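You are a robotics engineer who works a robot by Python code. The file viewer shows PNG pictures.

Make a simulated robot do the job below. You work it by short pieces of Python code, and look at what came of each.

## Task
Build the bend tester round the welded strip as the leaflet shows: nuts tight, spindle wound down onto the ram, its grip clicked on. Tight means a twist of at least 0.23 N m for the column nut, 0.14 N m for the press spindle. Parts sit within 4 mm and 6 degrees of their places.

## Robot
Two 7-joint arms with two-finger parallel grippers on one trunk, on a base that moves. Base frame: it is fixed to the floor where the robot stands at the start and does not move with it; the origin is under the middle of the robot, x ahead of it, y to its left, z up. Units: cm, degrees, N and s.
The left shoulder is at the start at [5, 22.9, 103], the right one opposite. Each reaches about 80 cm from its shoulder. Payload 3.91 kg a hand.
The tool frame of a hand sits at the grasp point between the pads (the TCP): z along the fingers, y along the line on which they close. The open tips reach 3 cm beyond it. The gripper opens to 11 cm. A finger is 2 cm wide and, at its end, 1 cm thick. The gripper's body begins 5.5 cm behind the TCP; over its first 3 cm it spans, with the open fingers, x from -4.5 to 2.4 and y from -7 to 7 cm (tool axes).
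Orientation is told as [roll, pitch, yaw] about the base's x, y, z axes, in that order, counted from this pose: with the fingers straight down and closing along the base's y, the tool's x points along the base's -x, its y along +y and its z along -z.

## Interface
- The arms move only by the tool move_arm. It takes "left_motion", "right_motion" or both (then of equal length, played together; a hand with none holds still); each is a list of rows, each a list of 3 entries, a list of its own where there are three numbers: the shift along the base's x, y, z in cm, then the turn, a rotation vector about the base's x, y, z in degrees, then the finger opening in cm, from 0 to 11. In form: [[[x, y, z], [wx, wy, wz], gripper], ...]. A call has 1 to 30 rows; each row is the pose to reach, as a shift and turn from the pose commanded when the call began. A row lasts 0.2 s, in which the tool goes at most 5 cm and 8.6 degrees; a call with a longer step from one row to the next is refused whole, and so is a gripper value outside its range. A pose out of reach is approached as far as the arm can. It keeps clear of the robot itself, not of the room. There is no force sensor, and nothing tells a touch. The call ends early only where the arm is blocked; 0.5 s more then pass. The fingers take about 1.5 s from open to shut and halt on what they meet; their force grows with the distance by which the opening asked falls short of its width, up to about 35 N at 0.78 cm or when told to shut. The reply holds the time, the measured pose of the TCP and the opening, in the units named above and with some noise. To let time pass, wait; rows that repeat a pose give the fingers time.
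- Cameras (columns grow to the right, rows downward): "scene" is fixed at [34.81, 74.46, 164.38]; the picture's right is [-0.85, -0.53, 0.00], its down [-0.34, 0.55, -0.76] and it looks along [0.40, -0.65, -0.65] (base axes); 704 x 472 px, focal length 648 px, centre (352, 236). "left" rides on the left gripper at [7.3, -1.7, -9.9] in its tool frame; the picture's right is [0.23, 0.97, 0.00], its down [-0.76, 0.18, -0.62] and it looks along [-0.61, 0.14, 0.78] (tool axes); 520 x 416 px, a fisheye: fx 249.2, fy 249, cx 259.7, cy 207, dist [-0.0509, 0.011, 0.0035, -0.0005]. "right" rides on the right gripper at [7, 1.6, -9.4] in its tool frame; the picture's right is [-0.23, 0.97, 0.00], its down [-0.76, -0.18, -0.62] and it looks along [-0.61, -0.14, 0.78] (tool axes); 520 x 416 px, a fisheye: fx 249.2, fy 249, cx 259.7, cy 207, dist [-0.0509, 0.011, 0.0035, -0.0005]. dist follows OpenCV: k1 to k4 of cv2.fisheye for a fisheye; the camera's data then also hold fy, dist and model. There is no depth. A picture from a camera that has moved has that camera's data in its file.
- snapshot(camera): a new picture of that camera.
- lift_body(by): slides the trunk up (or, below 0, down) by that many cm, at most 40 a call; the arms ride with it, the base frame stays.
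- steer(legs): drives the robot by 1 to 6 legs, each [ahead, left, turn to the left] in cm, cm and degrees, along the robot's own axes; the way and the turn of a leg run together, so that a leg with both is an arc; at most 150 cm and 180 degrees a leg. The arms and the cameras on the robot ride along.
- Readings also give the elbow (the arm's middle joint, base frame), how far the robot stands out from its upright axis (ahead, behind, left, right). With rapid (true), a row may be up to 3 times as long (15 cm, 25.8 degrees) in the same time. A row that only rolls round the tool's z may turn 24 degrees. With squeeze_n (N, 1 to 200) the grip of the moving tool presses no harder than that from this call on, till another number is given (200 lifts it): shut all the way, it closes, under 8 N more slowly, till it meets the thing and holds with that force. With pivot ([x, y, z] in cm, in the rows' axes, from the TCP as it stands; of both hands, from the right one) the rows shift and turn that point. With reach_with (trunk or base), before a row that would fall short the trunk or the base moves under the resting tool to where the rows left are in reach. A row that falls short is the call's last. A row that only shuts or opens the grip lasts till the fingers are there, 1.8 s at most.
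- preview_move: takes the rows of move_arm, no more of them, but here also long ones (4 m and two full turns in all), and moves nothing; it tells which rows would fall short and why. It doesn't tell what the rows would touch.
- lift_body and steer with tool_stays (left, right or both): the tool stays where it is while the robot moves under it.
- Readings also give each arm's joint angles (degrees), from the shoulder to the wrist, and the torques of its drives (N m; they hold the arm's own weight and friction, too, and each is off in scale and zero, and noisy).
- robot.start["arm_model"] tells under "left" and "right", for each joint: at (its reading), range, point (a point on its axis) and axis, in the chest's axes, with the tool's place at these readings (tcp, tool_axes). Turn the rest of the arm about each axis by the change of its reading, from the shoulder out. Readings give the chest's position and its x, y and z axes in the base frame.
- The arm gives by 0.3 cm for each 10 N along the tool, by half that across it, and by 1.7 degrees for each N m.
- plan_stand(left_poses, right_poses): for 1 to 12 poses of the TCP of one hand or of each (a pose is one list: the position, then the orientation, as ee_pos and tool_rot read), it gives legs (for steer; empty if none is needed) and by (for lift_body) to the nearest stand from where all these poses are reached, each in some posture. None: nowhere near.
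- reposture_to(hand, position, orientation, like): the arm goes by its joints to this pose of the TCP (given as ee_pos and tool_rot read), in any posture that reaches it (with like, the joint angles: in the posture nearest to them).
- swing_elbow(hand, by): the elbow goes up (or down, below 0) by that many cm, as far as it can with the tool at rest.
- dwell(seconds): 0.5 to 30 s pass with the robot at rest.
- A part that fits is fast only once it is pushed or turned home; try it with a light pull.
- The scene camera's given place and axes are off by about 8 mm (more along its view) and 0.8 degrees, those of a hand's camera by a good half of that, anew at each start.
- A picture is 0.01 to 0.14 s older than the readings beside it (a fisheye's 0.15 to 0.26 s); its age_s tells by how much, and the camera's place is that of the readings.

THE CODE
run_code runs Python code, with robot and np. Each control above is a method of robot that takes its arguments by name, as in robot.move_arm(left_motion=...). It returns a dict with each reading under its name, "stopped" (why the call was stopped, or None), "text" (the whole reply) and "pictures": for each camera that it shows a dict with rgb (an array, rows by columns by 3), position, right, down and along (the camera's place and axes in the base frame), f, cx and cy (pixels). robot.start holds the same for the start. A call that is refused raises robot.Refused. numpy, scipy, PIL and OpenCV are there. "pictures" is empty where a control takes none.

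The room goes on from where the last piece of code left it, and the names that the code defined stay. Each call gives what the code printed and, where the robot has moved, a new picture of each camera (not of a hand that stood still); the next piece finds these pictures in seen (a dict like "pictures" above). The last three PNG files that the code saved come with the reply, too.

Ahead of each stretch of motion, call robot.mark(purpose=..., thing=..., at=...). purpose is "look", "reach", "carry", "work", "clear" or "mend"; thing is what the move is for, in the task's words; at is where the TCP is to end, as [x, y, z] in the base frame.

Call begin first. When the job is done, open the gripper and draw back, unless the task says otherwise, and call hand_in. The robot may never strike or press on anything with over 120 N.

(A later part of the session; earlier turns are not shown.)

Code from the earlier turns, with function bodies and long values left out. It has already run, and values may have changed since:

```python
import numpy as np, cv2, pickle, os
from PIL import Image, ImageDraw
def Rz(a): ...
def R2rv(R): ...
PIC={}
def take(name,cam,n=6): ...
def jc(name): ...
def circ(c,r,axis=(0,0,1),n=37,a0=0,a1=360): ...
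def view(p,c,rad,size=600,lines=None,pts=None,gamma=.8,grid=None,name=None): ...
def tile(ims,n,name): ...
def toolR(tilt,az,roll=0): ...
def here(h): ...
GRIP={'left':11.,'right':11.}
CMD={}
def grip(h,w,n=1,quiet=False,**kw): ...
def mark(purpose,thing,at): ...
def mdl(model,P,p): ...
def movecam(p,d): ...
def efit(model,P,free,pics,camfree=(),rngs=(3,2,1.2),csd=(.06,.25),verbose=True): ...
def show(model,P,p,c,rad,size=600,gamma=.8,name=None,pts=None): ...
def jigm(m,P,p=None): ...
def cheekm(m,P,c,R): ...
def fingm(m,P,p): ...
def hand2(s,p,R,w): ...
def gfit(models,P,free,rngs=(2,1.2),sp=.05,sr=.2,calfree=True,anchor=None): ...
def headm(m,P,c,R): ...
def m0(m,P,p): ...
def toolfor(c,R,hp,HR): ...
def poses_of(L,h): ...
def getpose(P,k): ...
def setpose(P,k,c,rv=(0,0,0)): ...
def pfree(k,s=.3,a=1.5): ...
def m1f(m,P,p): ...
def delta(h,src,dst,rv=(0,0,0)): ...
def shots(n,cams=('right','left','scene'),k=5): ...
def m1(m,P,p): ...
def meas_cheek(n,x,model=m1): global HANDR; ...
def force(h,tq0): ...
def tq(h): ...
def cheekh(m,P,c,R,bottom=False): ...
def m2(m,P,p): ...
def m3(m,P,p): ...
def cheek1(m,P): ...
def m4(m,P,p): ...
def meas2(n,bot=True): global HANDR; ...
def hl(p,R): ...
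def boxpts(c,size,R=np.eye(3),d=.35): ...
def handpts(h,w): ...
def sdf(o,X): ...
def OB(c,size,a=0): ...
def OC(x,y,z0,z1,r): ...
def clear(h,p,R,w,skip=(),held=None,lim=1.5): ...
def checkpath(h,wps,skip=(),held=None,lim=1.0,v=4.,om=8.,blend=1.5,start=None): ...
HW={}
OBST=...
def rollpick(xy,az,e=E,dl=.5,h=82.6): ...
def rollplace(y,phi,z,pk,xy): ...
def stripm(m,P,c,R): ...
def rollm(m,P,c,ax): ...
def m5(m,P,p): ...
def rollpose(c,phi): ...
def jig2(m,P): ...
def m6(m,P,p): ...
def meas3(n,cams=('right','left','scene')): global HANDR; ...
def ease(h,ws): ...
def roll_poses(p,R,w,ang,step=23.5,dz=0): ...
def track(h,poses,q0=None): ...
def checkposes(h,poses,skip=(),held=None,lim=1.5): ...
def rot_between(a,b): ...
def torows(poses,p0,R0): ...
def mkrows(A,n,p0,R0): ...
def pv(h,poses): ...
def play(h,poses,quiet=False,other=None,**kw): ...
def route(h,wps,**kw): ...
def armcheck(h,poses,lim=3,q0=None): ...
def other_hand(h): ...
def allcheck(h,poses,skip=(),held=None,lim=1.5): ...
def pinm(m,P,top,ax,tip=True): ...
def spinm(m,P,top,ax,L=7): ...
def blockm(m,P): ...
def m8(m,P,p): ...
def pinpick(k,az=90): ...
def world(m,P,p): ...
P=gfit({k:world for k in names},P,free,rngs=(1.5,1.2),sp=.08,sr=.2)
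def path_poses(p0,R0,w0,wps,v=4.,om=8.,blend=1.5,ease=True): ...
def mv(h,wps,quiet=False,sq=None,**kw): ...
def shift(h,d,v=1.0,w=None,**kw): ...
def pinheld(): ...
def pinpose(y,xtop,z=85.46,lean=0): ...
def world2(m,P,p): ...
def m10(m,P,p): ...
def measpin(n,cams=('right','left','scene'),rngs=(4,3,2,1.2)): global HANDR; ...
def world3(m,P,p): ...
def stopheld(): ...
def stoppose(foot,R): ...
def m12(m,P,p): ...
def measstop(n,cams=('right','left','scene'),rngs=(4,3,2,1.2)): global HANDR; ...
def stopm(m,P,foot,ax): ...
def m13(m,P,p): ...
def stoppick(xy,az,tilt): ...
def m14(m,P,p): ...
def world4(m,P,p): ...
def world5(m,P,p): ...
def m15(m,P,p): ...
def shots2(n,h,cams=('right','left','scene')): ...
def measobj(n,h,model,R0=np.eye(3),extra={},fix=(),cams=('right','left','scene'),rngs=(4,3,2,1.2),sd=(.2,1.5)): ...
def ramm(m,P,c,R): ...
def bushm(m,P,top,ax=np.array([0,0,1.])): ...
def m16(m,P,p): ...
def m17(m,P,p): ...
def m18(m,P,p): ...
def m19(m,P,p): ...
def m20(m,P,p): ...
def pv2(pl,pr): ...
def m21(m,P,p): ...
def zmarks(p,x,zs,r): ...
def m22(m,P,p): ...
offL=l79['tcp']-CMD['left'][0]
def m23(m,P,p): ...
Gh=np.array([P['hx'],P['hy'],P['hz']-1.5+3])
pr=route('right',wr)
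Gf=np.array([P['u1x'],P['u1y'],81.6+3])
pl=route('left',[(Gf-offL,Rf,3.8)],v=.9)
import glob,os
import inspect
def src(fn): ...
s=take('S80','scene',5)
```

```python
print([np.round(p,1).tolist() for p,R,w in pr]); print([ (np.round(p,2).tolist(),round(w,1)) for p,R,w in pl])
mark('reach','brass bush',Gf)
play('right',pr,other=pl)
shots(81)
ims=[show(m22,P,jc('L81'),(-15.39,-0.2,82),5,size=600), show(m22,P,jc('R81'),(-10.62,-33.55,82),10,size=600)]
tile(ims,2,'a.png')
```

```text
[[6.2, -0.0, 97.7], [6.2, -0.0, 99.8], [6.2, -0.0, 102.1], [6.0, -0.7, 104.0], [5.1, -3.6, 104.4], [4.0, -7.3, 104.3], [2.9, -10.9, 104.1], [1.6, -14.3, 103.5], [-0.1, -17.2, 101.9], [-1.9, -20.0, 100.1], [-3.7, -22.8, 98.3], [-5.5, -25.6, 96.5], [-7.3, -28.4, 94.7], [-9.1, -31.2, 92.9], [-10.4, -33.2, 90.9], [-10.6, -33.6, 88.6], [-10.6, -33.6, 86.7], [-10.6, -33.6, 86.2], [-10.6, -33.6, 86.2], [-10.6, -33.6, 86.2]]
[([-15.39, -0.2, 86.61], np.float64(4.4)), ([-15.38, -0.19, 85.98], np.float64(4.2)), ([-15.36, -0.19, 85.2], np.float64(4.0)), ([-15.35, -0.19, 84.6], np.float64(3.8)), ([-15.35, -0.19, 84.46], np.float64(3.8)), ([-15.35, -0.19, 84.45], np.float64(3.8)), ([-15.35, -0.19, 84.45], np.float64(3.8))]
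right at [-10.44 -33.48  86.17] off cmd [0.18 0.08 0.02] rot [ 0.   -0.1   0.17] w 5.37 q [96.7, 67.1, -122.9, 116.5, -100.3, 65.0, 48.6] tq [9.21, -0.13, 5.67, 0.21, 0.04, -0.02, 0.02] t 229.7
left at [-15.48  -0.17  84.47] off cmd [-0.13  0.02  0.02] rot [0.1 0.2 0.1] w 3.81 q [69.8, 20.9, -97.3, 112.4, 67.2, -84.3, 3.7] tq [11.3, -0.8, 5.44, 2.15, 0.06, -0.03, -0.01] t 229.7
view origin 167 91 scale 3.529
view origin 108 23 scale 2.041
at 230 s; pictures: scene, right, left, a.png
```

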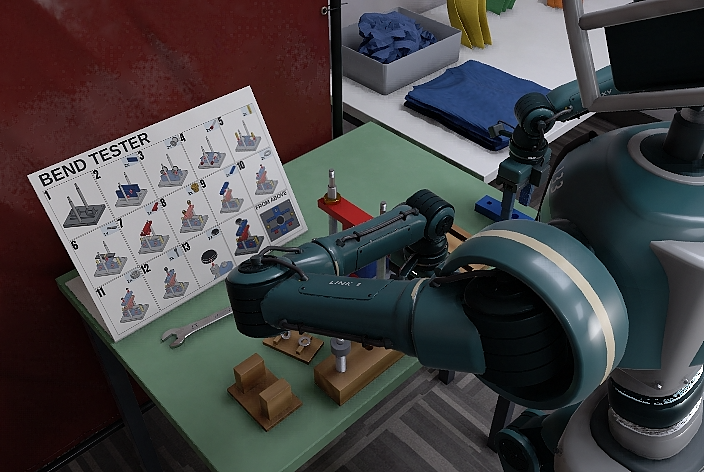

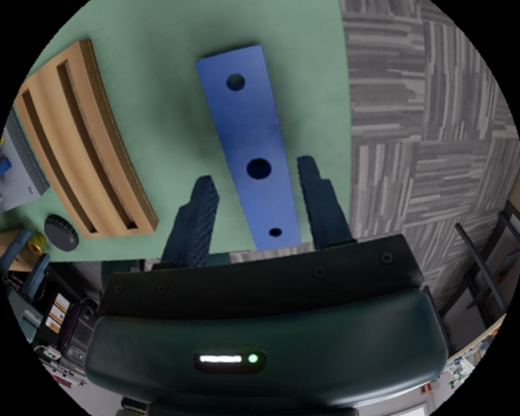

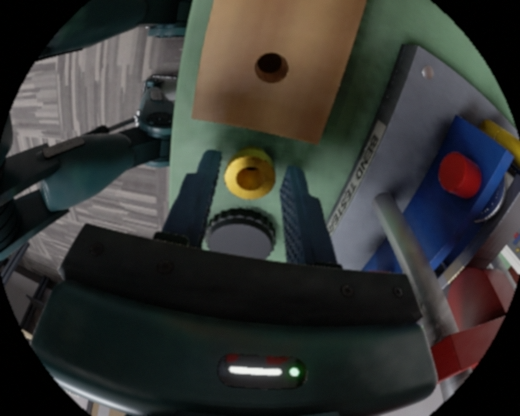

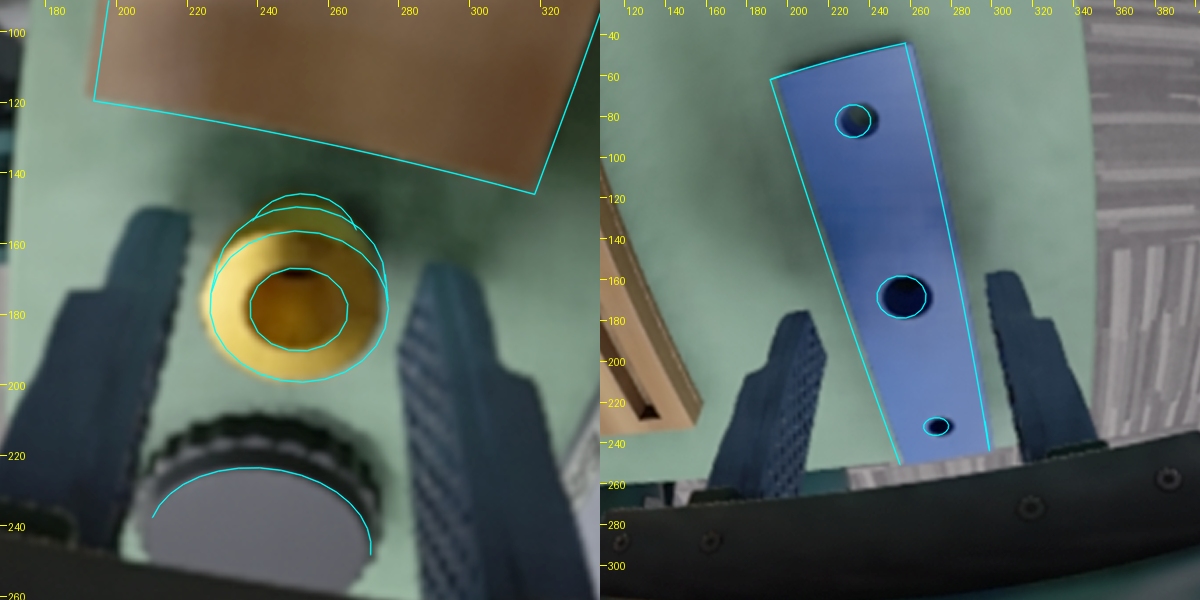

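```python
grip('left',0)
shots(82)
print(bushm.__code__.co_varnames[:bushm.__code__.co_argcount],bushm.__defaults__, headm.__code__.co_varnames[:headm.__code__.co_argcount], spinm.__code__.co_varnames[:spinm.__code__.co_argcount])
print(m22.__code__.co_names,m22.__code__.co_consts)
Q,ps=efit(m22,P,{'u1x':.2,'u1y':.2,'uz':.1},[jc('L82')],camfree=[0],csd=(.12,.3))
w=ps[0]; hp=w['Rt'].T@(np.array([Q['u1x'],Q['u1y'],Q['uz']])-w['tcp']); HR=w['Rt'].T; print(hp,R2rv(w['Rt']@CMD['left'][1].T))
tile([show(m22,Q,ps[0],(-15.39,-0.2,82),4,size=600),view(jc('S82'),(6.2,0,95),5,size=600)],2,'a.png')
```

```text
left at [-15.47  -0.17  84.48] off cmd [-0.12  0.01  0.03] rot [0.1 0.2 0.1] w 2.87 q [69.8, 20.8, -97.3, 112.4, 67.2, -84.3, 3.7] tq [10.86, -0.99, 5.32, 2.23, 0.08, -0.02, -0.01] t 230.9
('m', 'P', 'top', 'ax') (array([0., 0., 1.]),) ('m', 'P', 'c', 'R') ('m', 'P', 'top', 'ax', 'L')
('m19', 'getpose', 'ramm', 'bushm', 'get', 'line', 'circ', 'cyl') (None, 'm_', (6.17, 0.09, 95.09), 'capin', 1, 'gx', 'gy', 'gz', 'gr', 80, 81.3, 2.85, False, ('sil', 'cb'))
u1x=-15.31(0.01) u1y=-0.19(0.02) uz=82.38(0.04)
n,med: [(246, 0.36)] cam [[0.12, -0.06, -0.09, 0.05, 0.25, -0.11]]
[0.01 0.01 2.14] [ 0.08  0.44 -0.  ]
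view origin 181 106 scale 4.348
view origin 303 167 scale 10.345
at 231 s; pictures: scene, left, a.png
```

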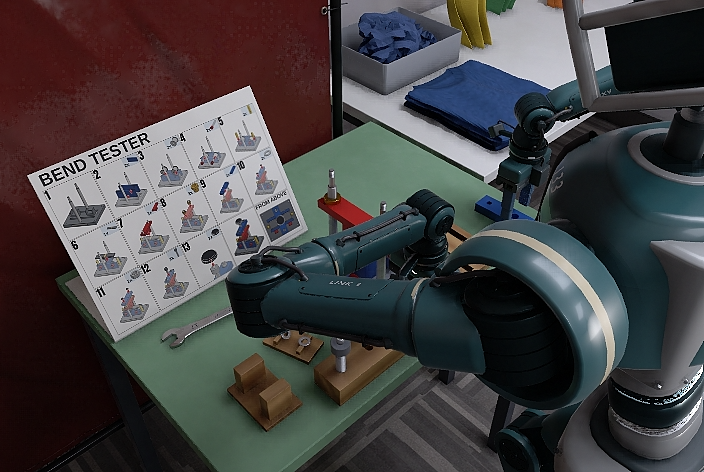

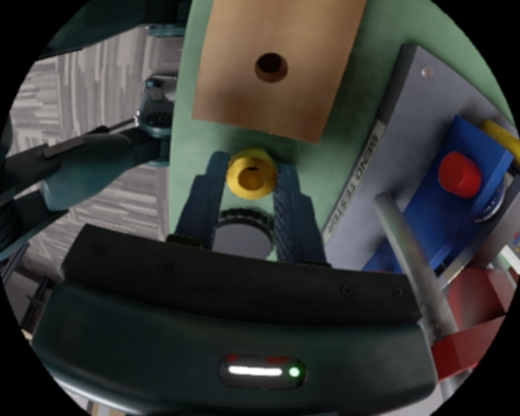

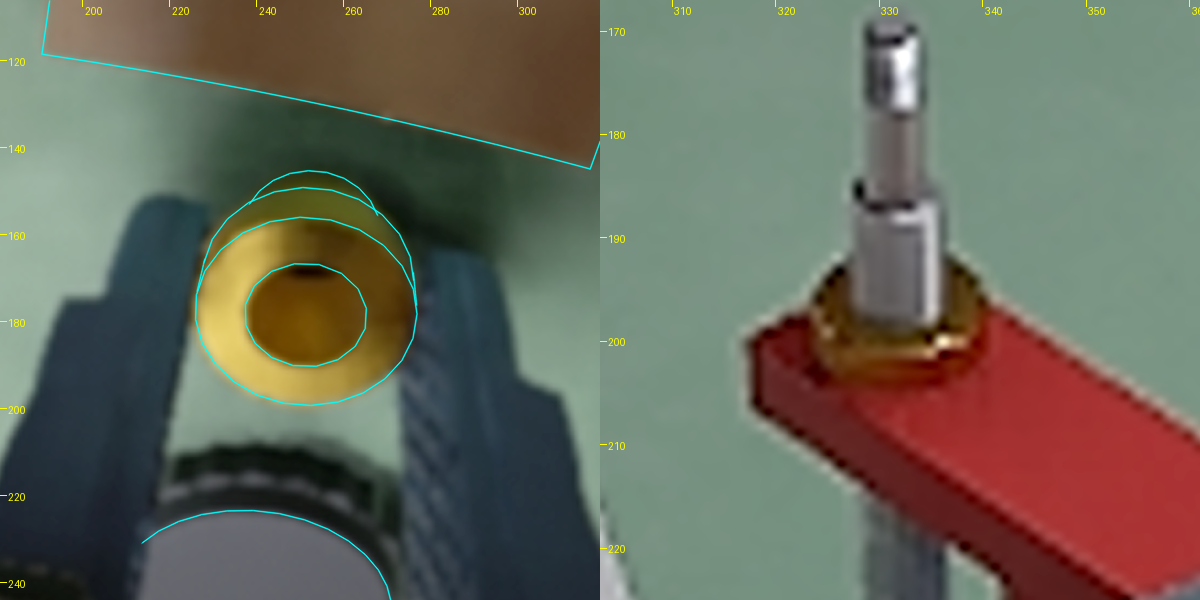

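```python
hpL,HRL=hp.copy(),HR.copy()
del OBST['bushF']; P['u1in']=0; HW['left']=2.9
Q,ps=efit(m22,P,{'hx':.2,'hy':.2,'ha':1},[jc('R82')],camfree=[0],csd=(.12,.3))
w=ps[0]; print('head - tcp',np.array([Q['hx'],Q['hy'],Q['hz']])-w['tcp'],'tool az',R2rv(w['Rt']@toolR(0,180).T),'tcp-cmd',w['tcp']-CMD['right'][0])
dR=np.array([Q['hx'],Q['hy'],Q['hz']+1.5])-w['tcp']; aR=Q['ha']-R2rv(w['Rt']@toolR(0,180).T)[2]
print(dR,aR)
pr=route('right',[(CMD['right'][0]+dR,Rz(aR)@CMD['right'][1],4.8)],v=1.0)
p0,R0=CMD['left']
T=np.array([-6.21,0.09,104.1+2.14])+[0.04,0.0,-0.1]
pl=route('left',[(p0+[0,0,2],R0,0,2.),(np.r_[p0[:2],104.5],R0,0),(T+[-6,0,.3],R0,0),(T,R0,0,3)])
held=np.vstack([circ(hpL+[0,0,z],r) for z,r in((0,1.47),(.9,1.47),(2.37,1.04))])
allcheck('left',pl,held=held); pv2(pl,pr)
show(m22,Q,ps[0],(-10.62,-33.55,82),10,size=600,name='a.png')
```

```text
hx=-10.68(0.06) hy=-33.60(0.06) ha=2.62(0.14)
n,med: [(208, 0.23)] cam [[0.04, 0.07, -0.0, 0.16, -0.12, -0.07]]
head - tcp [-0.2  -0.09 -4.35] tool az [ 0.17 -0.24  2.66] tcp-cmd [0.14 0.04 0.05]
[-0.2  -0.09 -2.85] -0.039608502695508196
clearances [(0.45, 'held', 'table', 0), (0.81, 'held', 'studN', 9)]
13 rows; joint margin (13.9, 7, [92.0, 20.0, -78.0, 111.0, 96.0, -101.0, 1.0]) err 0.00 end [  93.   19.  -81.   99.   95. -100.  -10.] forearm {}
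preview: every row is in reach
view origin 110 23 scale 2.041
at 231 s; pictures: scene, a.png
```

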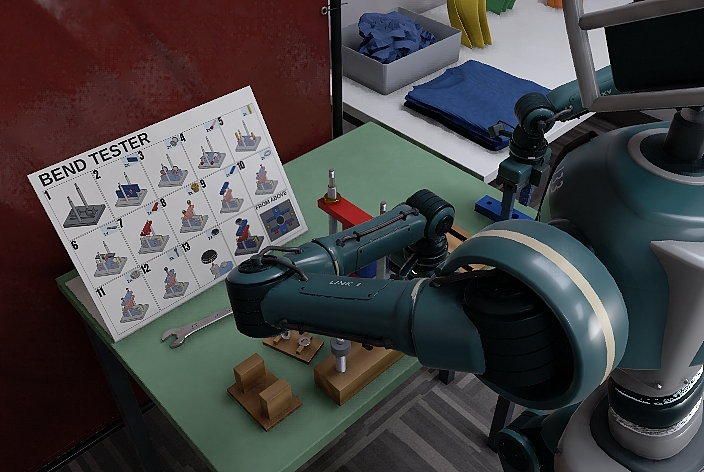

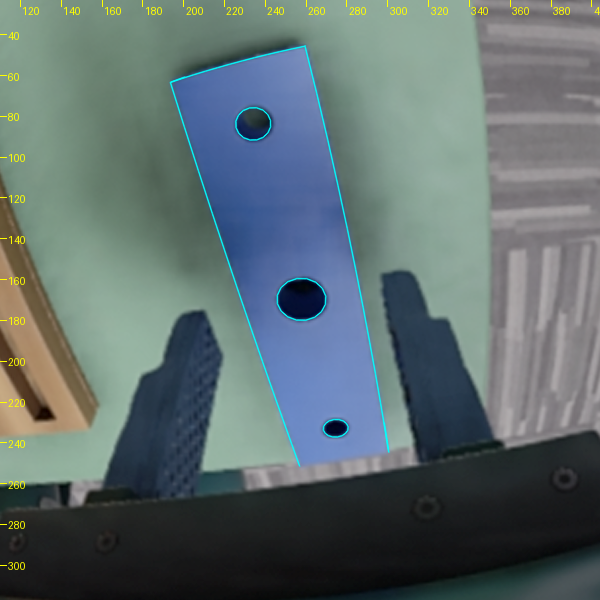

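```python
mark('carry','brass bush',T)
play('left',pl,other=pr)
def m23(m,P,p=None):
    m22(m,P,p); c,R=getpose(P,'o'); bushm(m,P,c,R[:,2])
hp,HR=hpL,HRL
Q,ps=measobj(83,'left',m23,fix=('oc',),cams=('left','scene'))
tile([show(m23,Q,ps[0],(-6.2,0,101),5,size=600),show(m23,Q,ps[1],(-6.2,0,101),6,size=600)],2,'a.png')
```

```text
left at [ -6.27   0.17 106.05] off cmd [-0.1   0.08 -0.09] rot [0.1 0.2 0. ] w 2.87 q [93.5, 19.3, -80.3, 99.1, 95.2, -100.3, -9.7] tq [13.06, -0.13, 6.05, -0.58, -0.04, 0.06, -0.03] t 233.8
right at [-10.66 -33.53  83.23] off cmd [ 0.16  0.11 -0.07] rot [-0.1  -0.    0.11] w 4.83 q [91.8, 65.9, -122.4, 114.5, -103.3, 61.9, 49.4] tq [9.11, 0.13, 5.31, 0.63, -0.05, 0.06, 0.09] t 233.8
ox=-6.17(0.02) oy=0.11(0.03) oz=103.87(0.04) oa=0.34(0.44) ob=0.07(0.54)
n,med: [(615, 0.31), (623, 0.26)] cam [[0.01, -0.06, -0.02, -0.04, 0.13, -0.1]]
tcp-cmd [ 0.01  0.06 -0.07] [ 0.02  0.34 -0.09] by hand [ -6.17   0.16 103.93] [-0.06 -0.1  -0.09]
view origin 178 84 scale 4.054
view origin 345 163 scale 7.895
at 234 s; pictures: scene, right, left, a.png
```

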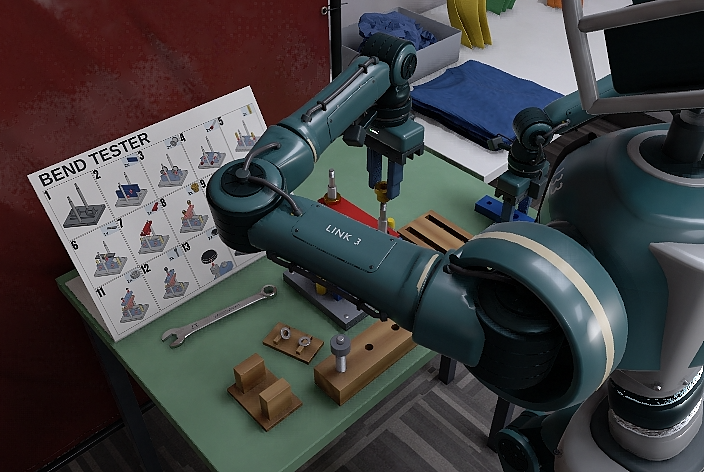

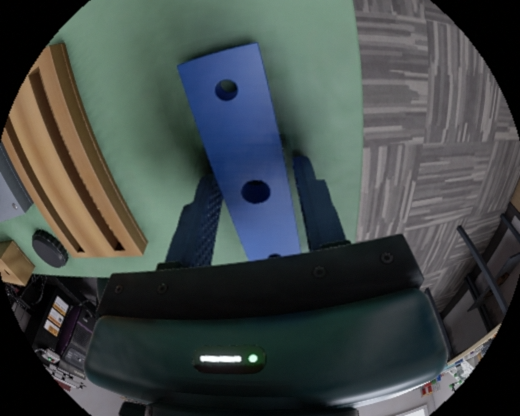

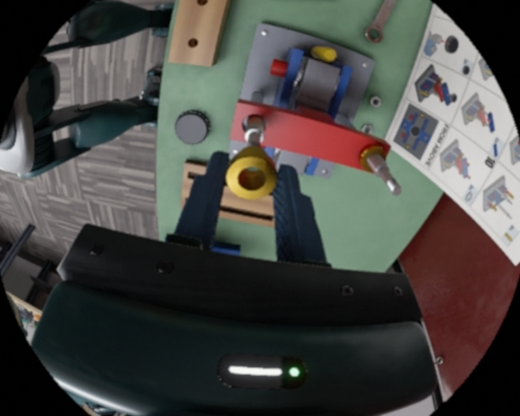

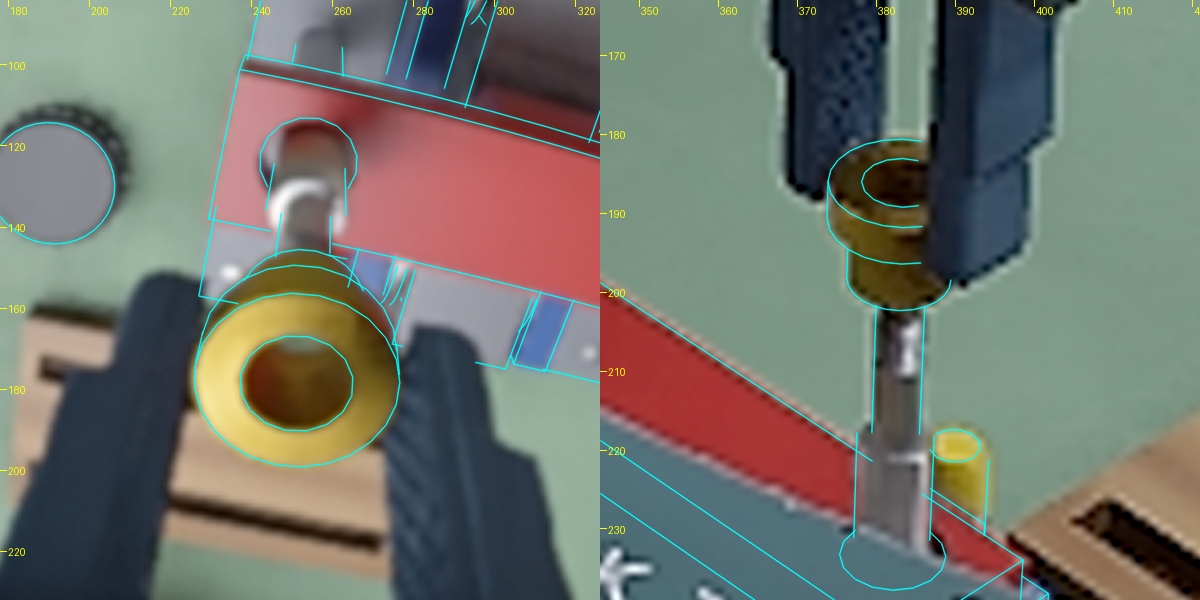

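```python
t0=tq('left')
mark('carry','brass bush',(-6.21,0.09,97.25))
p0,R0=CMD['left']
d=np.array([-6.21+6.17,0.09-0.13,0])
mv('left',[(p0+d+[0,0,-1],R0,0,1.2),(p0+d+[0,0,-3.6],R0,0,1.2),(p0+d+[0,0,-4.35],R0,0,.4)],blend=1)
print('F',force('left',t0))
Q,ps=measobj(84,'left',m23,fix=('oc',),cams=('left','scene'))
tile([show(m23,Q,ps[0],(-6.2,0,98),5,size=600),show(m23,Q,ps[1],(-6.2,0,98),6,size=600)],2,'a.png')
```

```text
left at [ -6.22   0.09 101.81] off cmd [-0.01  0.04  0.02] rot [0.1 0.3 0.1] w 2.87 q [89.2, 19.8, -83.0, 100.2, 90.7, -96.8, -9.8] tq [13.2, -0.7, 6.2, -0.26, -0.16, 0.1, -0.01] t 235.7
F [ 0.79  1.02 -0.27 -0.17  0.27 -0.02]
ox=-6.15(0.02) oy=0.09(0.03) oz=99.68(0.04) oa=0.07(0.46) ob=0.21(0.60)
n,med: [(566, 0.32), (630, 0.3)] cam [[0.05, -0.04, -0.06, -0.07, 0.0, -0.08]]
tcp-cmd [0.06 0.04 0.02] [ 0.01  0.29 -0.  ] by hand [-6.15  0.1  99.67] [-0.07 -0.15 -0.  ]
view origin 172 87 scale 3.797
view origin 345 177 scale 7.895
at 236 s; pictures: scene, left, a.png
```

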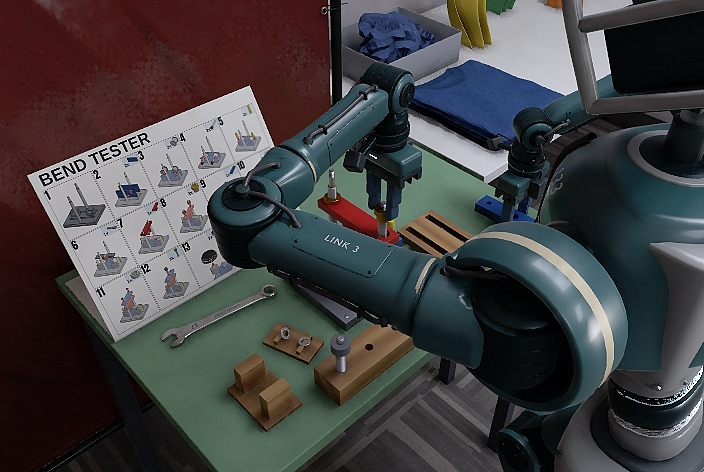

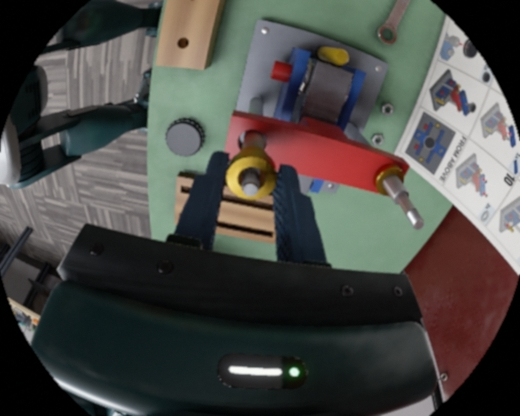

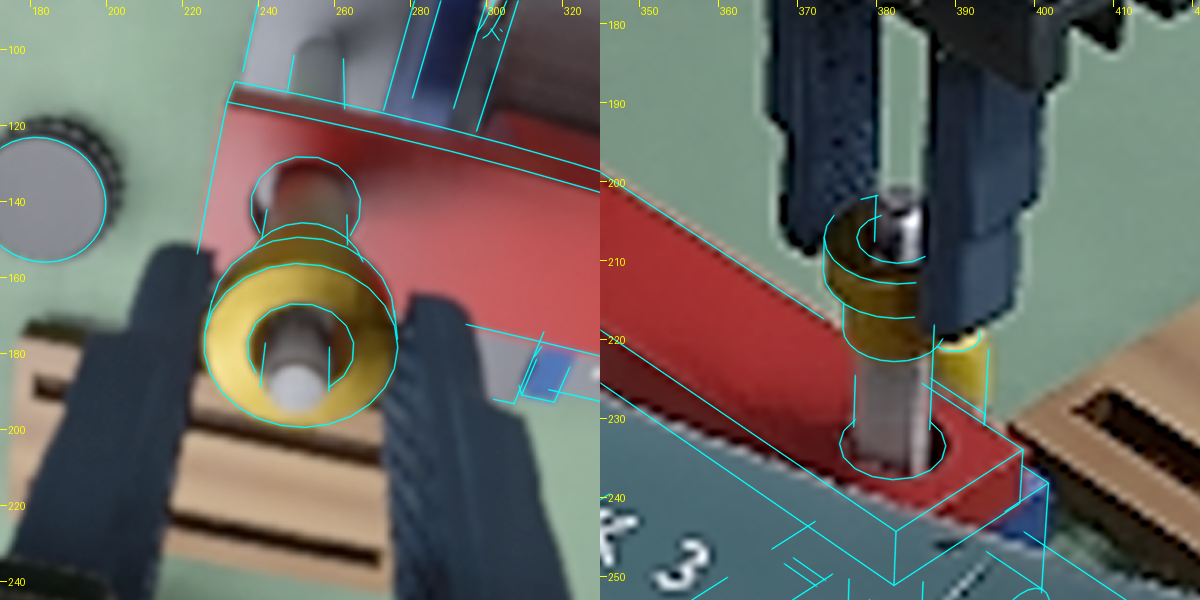

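```python
p0,R0=CMD['left']
mv('left',[(p0+[-.05,0,-.1],R0,0,.3),(p0+[-.05,0,-.7],R0,0,.4)],blend=1)
print('F',force('left',t0))
Q,ps=measobj(85,'left',m23,fix=('oc',),cams=('left','scene'))
```

```text
left at [ -6.16  -0.02 101.14] off cmd [ 0.1  -0.07  0.05] rot [0.1 0.2 0.1] w 2.87 q [88.5, 19.9, -83.5, 100.5, 89.9, -96.2, -9.6] tq [13.15, -0.41, 6.38, 0.03, 0.06, -0.01, -0.01] t 237.0
F [ 2.14 -0.35 -1.04  0.02  0.28 -0.02]
ox=-6.20(0.01) oy=0.08(0.03) oz=98.97(0.04) oa=0.35(0.57) ob=0.25(0.68)
n,med: [(570, 0.37), (624, 0.3)] cam [[-0.05, 0.05, -0.06, -0.06, -0.06, -0.06]]
tcp-cmd [ 0.06  0.02 -0.01] [-0.02  0.18 -0.01] by hand [-6.2   0.08 98.94] [-0.11 -0.27 -0.01]
at 237 s; pictures: scene, left
```

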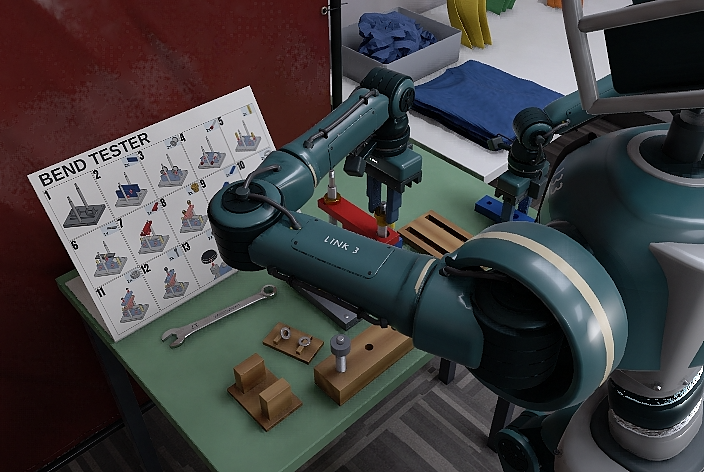

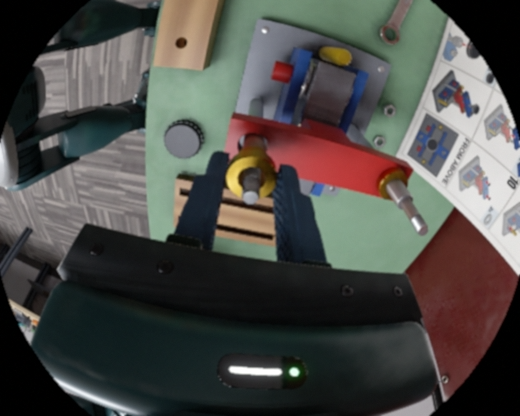

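```python
p0,R0=CMD['left']
mv('left',[(p0+[0,0,-2.1],R0,0,1.2),(p0+[0,0,-2.8],R0,0,.4)],blend=1)
F=force('left',t0); print('F',F)
Q,ps=measobj(86,'left',m23,fix=('oc',),cams=('left','scene'))
tile([show(m23,Q,ps[0],(-6.2,0,96),5,size=600),show(m23,Q,ps[1],(-6.2,0,96),6,size=600)],2,'a.png')
```

```text
left at [-6.29 -0.01 98.82] off cmd [-0.03 -0.06  0.53] rot [-0.1 -0.2  0.1] w 2.87 q [86.1, 20.1, -85.1, 100.8, 87.0, -94.3, -9.7] tq [9.27, -0.39, 3.33, 0.16, -0.02, 0.39, -0.01] t 238.5
F [ 2.81 -0.05  9.69  0.34  0.55 -0.02]
ox=-6.23(0.01) oy=0.11(0.03) oz=96.62(0.05) oa=-0.24(0.81) ob=-0.14(0.84)
n,med: [(569, 0.38), (650, 0.27)] cam [[-0.0, -0.0, -0.11, -0.0, 0.01, -0.12]]
tcp-cmd [0.02 0.03 0.42] [-0.05 -0.12  0.03] by hand [-6.23  0.09 96.57] [-0.13 -0.56  0.03]
view origin 168 91 scale 3.571
view origin 345 188 scale 8.108
at 239 s; pictures: scene, left, a.png
```

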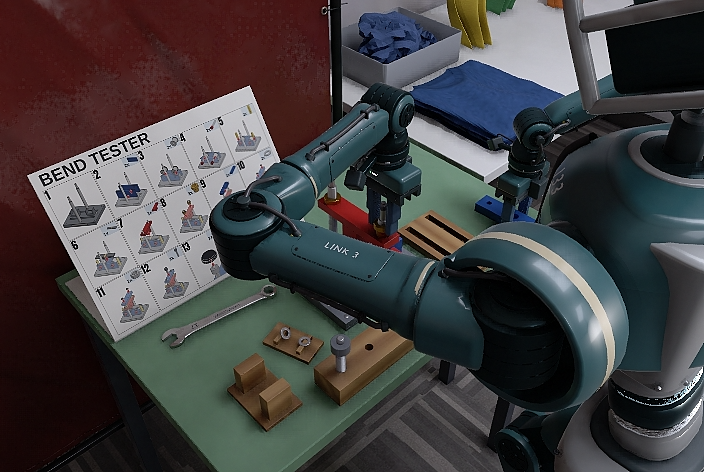

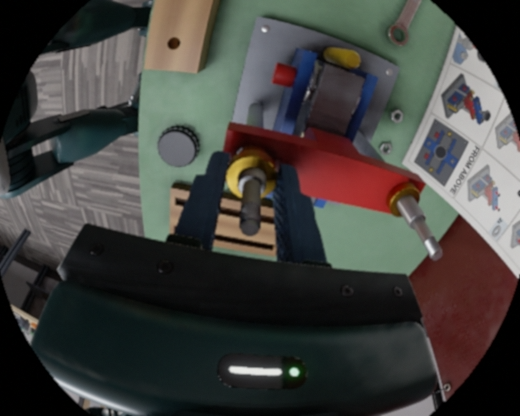

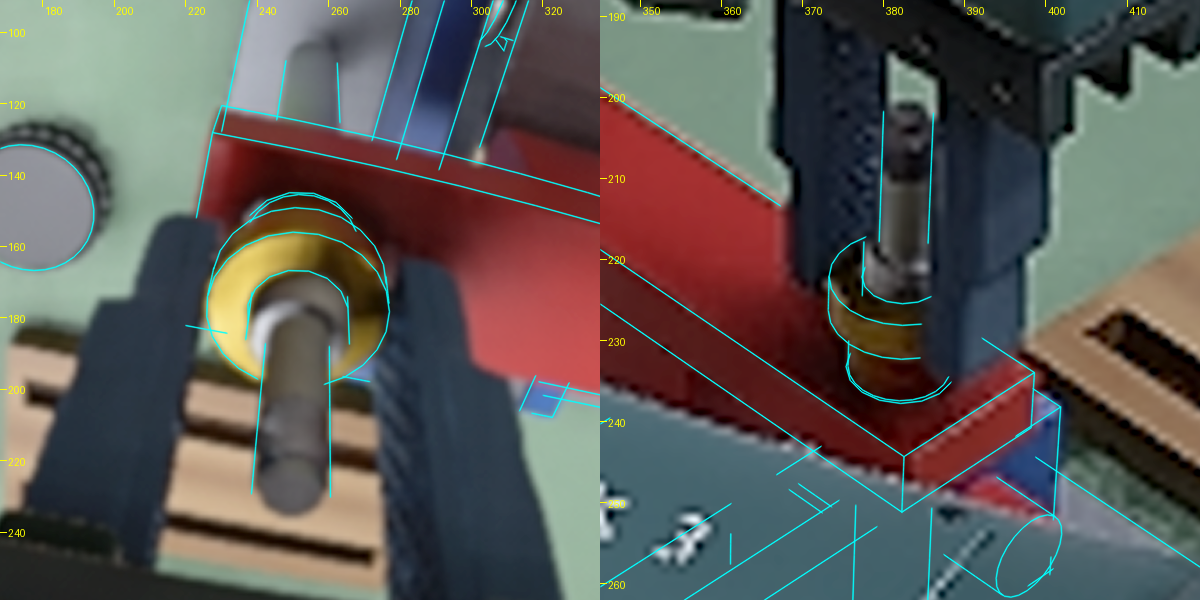

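```python
def m23n(m,P,p=None):
    m22(m,P,p)
    if 'ob_' in p: bushm(m,P,p['ob_'])
pics=[]
for n,z in((83,103.88),(84,99.68),(85,98.96)):
    for c in 'LS':
        q=jc(c+str(n)); q['ob_']=np.array([-6.18,.1,z]); pics.append(q)
Q,ps=efit(m23n,P,{'m_x':.2,'m_y':.2,'m_z':.1,'m_a':1,'m_b':1,'m_c':1},pics,camfree=[0,2,4],csd=(.12,.3))
c,R=getpose(Q,'m_'); print(c+R@[-6.19,0,0],c+R@[6.19,0,0])
tile([view(ps[0],(-6.2,0,94.2),2.5,size=500,gamma=.7),view(ps[2],(-6.2,0,94.2),2.5,size=500,gamma=.7),view(ps[3],(-6.2,0,94.2),2.5,size=500,gamma=.7),show(m23n,Q,ps[0],(-6.2,0,94.2),2.5,size=500),show(m23n,Q,ps[2],(-6.2,0,94.2),2.5,size=500),show(m23n,Q,ps[3],(-6.2,0,94.2),2.5,size=500)],3,'a.png')
```

```text
m_x=-0.10(0.01) m_y=-0.01(0.01) m_z=94.16(0.02) m_a=0.39(0.33) m_b=0.16(0.15) m_c=0.23(0.08)
n,med: [(632, 0.26), (655, 0.24), (588, 0.27), (670, 0.27), (575, 0.32), (667, 0.26)] cam [[-0.0, -0.08, -0.01, -0.01, 0.14, -0.13], [0.03, -0.05, -0.08, -0.09, -0.04, -0.11], [-0.04, 0.04, -0.07, -0.07, -0.01, -0.12]]
[-6.29 -0.03 94.18] [ 6.09  0.02 94.15]
view origin 227 98 scale 9.259
view origin 220 109 scale 7.576
view origin 366 217 scale 15.625
view origin 227 98 scale 9.259
view origin 220 109 scale 7.576
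view origin 366 217 scale 15.625
at 239 s; pictures: a.png
```

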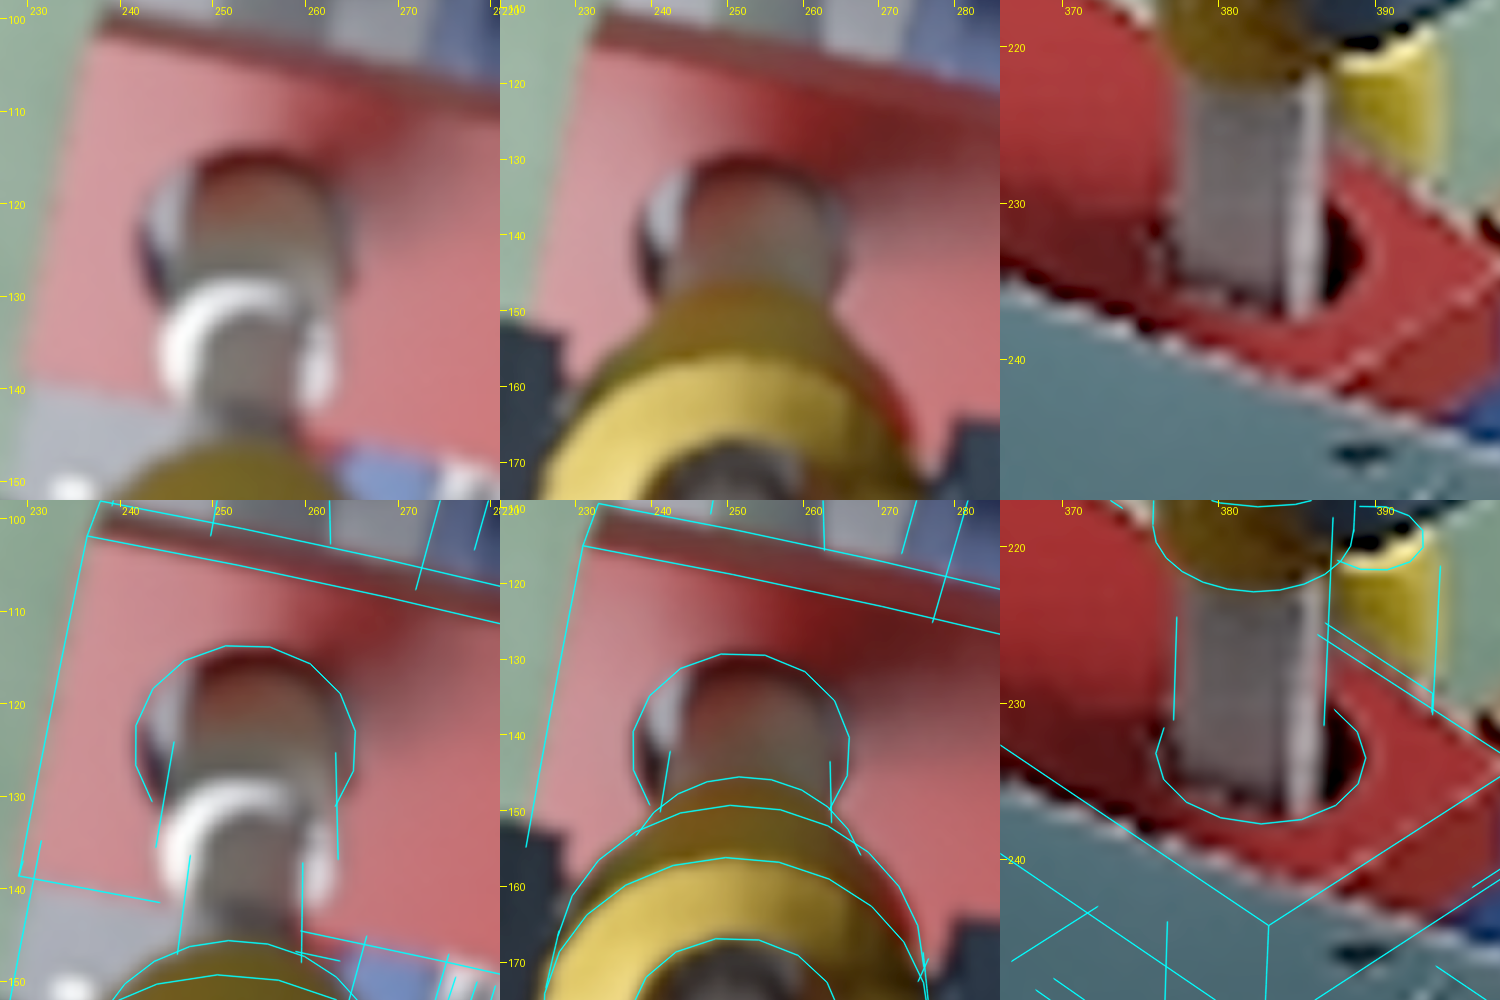

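```python
p0,R0=CMD['left']; pB=p0.copy()
mv('left',[(p0+[0,0,.45],R0,0,.4),(p0+[-.07,-.15,.45],R0,0,.2),(p0+[-.07,-.15,-.05],R0,0,.25)],blend=1)
F=force('left',t0); print('F',F)
Q,ps=measobj(87,'left',m23,fix=('oc',),cams=('left','scene'),extra={'m_x':.2,'m_y':.2,'m_z':.1,'m_a':1,'m_b':1,'m_c':1})
c,R=getpose(Q,'m_'); print(c+R@[-6.19,0,0],c+R@[6.19,0,0])
```

```text
left at [-6.29 -0.02 98.81] off cmd [0.04 0.08 0.57] rot [ 0.  -0.3  0.1] w 2.87 q [86.1, 20.0, -85.0, 100.8, 86.9, -94.3, -9.6] tq [9.15, -1.36, 3.32, 0.46, 0.2, 0.69, 0.0] t 240.2
F [ 3.4   2.18 10.13  0.24  0.51 -0.03]
ox=-6.22(0.01) oy=0.09(0.03) oz=96.63(0.05) oa=-0.82(0.67) ob=-0.42(0.70) m_x=-0.08(0.01) m_y=0.00(0.02) m_z=94.19(0.03) m_a=0.40(0.46) m_b=0.25(0.22) m_c=0.17(0.13)
n,med: [(572, 0.29), (680, 0.26)] cam [[0.0, 0.04, -0.09, 0.05, 0.07, -0.06]]
tcp-cmd [0.1  0.15 0.47] [ 0.06 -0.15  0.06] by hand [-6.22  0.06 96.57] [-0.02 -0.6   0.06]
[-6.27 -0.02 94.22] [ 6.11  0.02 94.16]
at 240 s; pictures: scene
```

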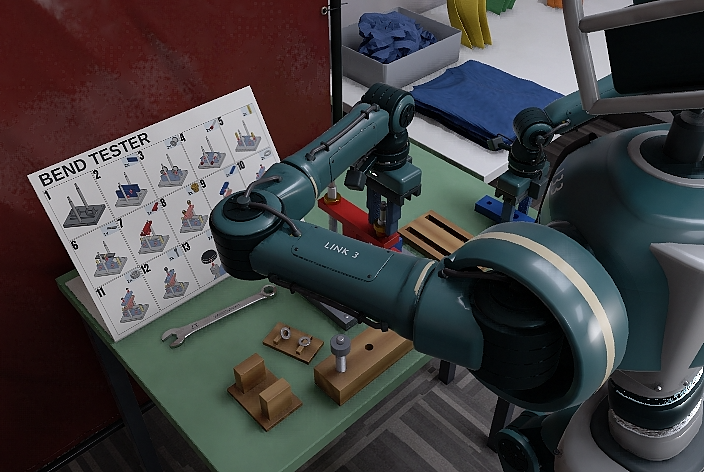

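```python
p0,R0=CMD['left']
mark('work','brass bush',(-6.21,0.09,98.3))
mv('left',[(p0+[0,.15,0],Rz(16)@R0,0)],om=3,blend=1)
F=force('left',t0); print('F',F)
Q,ps=measobj(88,'left',m23,fix=('oc',),cams=('left','scene'),extra={'m_x':.2,'m_y':.2,'m_z':.1,'m_a':1,'m_b':1,'m_c':1})
c,R=getpose(Q,'m_'); print(c+R@[-6.19,0,0],c+R@[6.19,0,0])
```

```text
left at [-6.3  -0.01 98.79] off cmd [ 0.03 -0.06  0.55] rot [-0.03 -0.63 -0.4 ] w 2.87 q [86.4, 20.2, -85.5, 101.2, 86.8, -93.7, 6.1] tq [9.23, -0.71, 3.32, 0.09, 0.24, 0.51, 0.05] t 242.1
F [ 2.63  0.97  9.71  0.3   0.3  -0.08]
ox=-6.19(0.02) oy=0.04(0.03) oz=96.51(0.05) oa=-0.67(0.75) ob=-0.42(0.68) m_x=-0.07(0.02) m_y=0.08(0.02) m_z=94.12(0.03) m_a=-0.54(0.52) m_b=-0.35(0.22) m_c=-0.01(0.14)
n,med: [(520, 0.27), (658, 0.25)] cam [[0.03, 0.01, -0.11, 0.13, 0.22, -0.02]]
tcp-cmd [ 0.11 -0.02  0.45] [ 0.05 -0.38 -0.46] by hand [-6.2   0.04 96.55] [-0.03 -0.84 15.54]
[-6.26  0.09 94.08] [ 6.12  0.08 94.16]
at 242 s; pictures: scene, left
```

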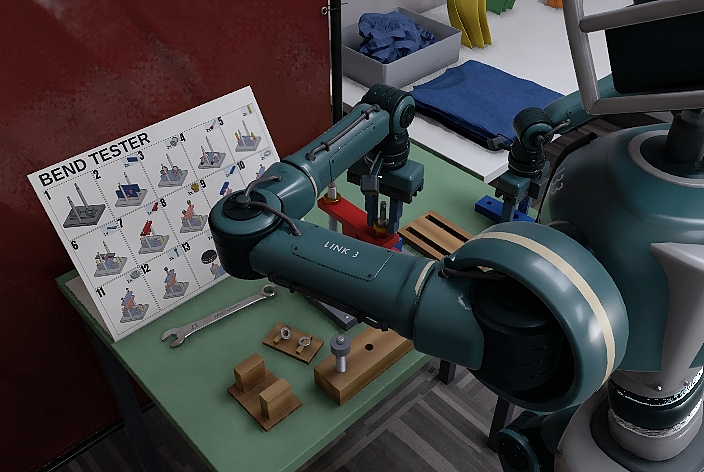

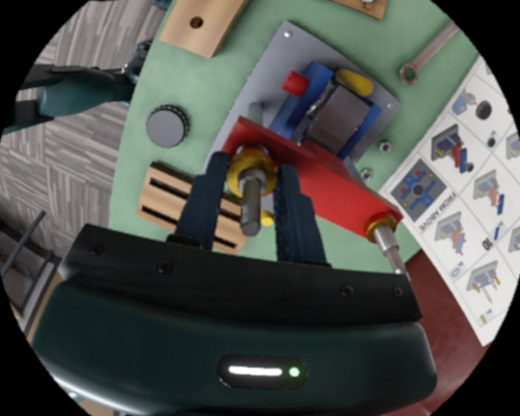

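```python
p0,R0=CMD['left']
src=p0+R0@hpL+[0,0,-1.2]
p1,R1=delta('left',src,src+[-.03,0,.55],(0,1.2,0))
mv('left',[(p0+[0,0,.55],R0,0,.4),(p1,R1,0,.2),(p1+[0,0,-.5],R1,0,.2)],om=1.5,blend=1)
F=force('left',t0); print('F',F)
Q,ps=measobj(89,'left',m23,fix=('oc',),cams=('left','scene'),extra={'m_x':.2,'m_y':.2,'m_z':.1,'m_a':1,'m_b':1,'m_c':1})
c,R=getpose(Q,'m_'); print(c+R@[-6.19,0,0],c+R@[6.19,0,0])
tile([show(m23,Q,ps[0],(-6.2,0,95),4,size=600),show(m23,Q,ps[1],(-6.2,0,95),4,size=600)],2,'a.png')
```

```text
left at [-6.19  0.14 98.31] off cmd [0.1  0.09 0.02] rot [-0.44 -0.39 -0.4 ] w 2.87 q [85.8, 20.2, -85.4, 100.4, 87.5, -93.7, 5.4] tq [11.72, -0.96, 5.61, 1.45, 0.86, -0.04, 0.0] t 243.8
F [ 7.37 -1.28  0.52  0.31  0.48 -0.03]
ox=-6.22(0.02) oy=0.09(0.03) oz=96.19(0.05) oa=0.73(1.00) ob=0.38(0.96) m_x=-0.04(0.02) m_y=-0.01(0.02) m_z=94.16(0.03) m_a=0.37(0.50) m_b=0.25(0.22) m_c=0.12(0.13)
n,med: [(549, 0.29), (666, 0.24)] cam [[-0.03, -0.05, -0.01, 0.15, 0.03, 0.03]]
tcp-cmd [0.11 0.02 0.03] [-0.23 -0.34 -0.33] by hand [-6.21  0.07 96.18] [-0.13  0.44 15.66]
[-6.23 -0.02 94.19] [ 6.15  0.   94.13]
view origin 187 104 scale 4.615
view origin 357 204 scale 12.000
at 244 s; pictures: scene, left, a.png
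```

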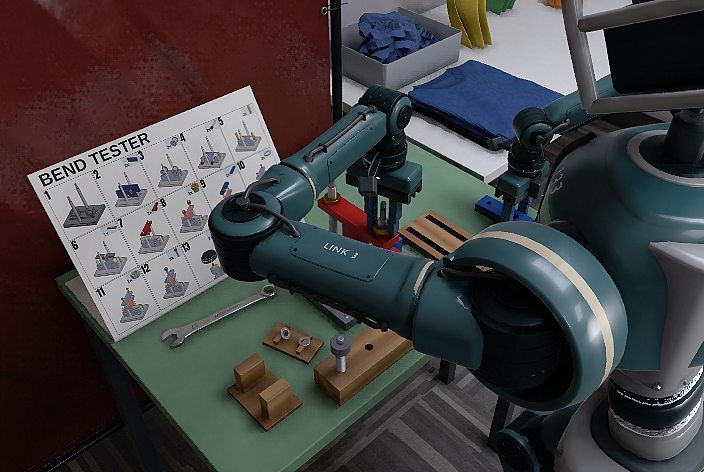

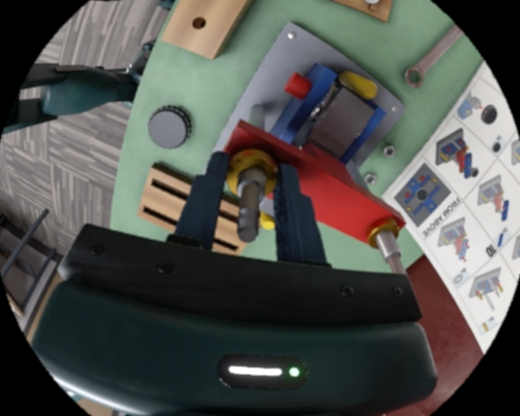

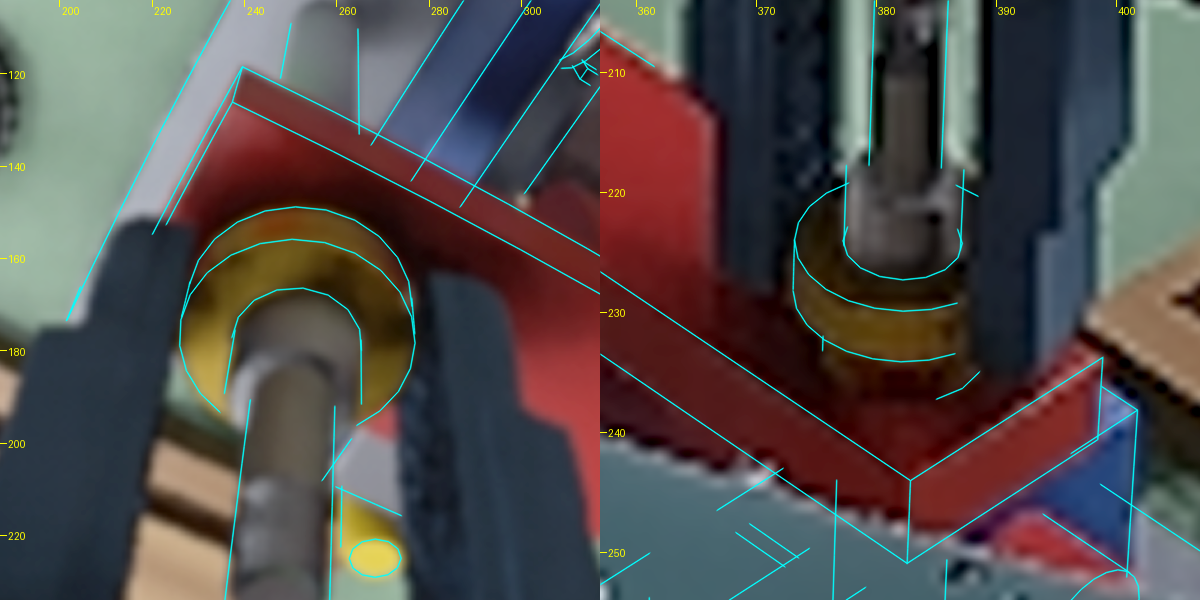

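```python
p0,R0=CMD['left']
src=p0+R0@hpL+[0,0,-1.2]
p1,R1=delta('left',src,src+[.07,0,-1.2],(0,-.8,0))
mark('carry','brass bush',p1)
mv('left',[(p1,R1,0,.45)],blend=1)
F=force('left',t0); print('F',F)
Q,ps=measobj(90,'left',m23,fix=('oc',),cams=('left','scene'),extra={'m_x':.2,'m_y':.2,'m_z':.1,'m_a':1,'m_b':1,'m_c':1})
c,R=getpose(Q,'m_'); print(c+R@[-6.19,0,0],c+R@[6.19,0,0])
tile([show(m23,Q,ps[0],(-6.2,0,95),4,size=600),show(m23,Q,ps[1],(-6.2,0,95),4,size=600)],2,'a.png')
```

```text
left at [-6.25  0.08 97.29] off cmd [0.01 0.03 0.2 ] rot [-0.15 -0.24 -0.2 ] w 2.87 q [84.8, 20.2, -86.3, 100.8, 85.7, -92.7, 5.7] tq [11.67, -0.76, 5.21, 0.33, 0.14, 0.28, -0.01] t 245.1
F [ 3.09  0.43  3.04  0.17  0.43 -0.02]
ox=-6.21(0.02) oy=0.10(0.04) oz=95.13(0.06) oa=-1.66(1.03) ob=-0.20(1.06) m_x=-0.04(0.02) m_y=-0.01(0.02) m_z=94.17(0.03) m_a=0.60(0.47) m_b=0.19(0.23) m_c=0.07(0.13)
n,med: [(528, 0.29), (643, 0.26)] cam [[-0.0, -0.08, -0.05, 0.04, 0.02, -0.05]]
tcp-cmd [ 0.05 -0.    0.18] [-0.12 -0.26 -0.37] by hand [-6.21  0.06 95.13] [-0.12 -0.3  15.63]
[-6.23 -0.02 94.19] [ 6.15 -0.   94.15]
view origin 182 109 scale 4.348
view origin 357 204 scale 12.000
at 245 s; pictures: scene, left, a.png
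```

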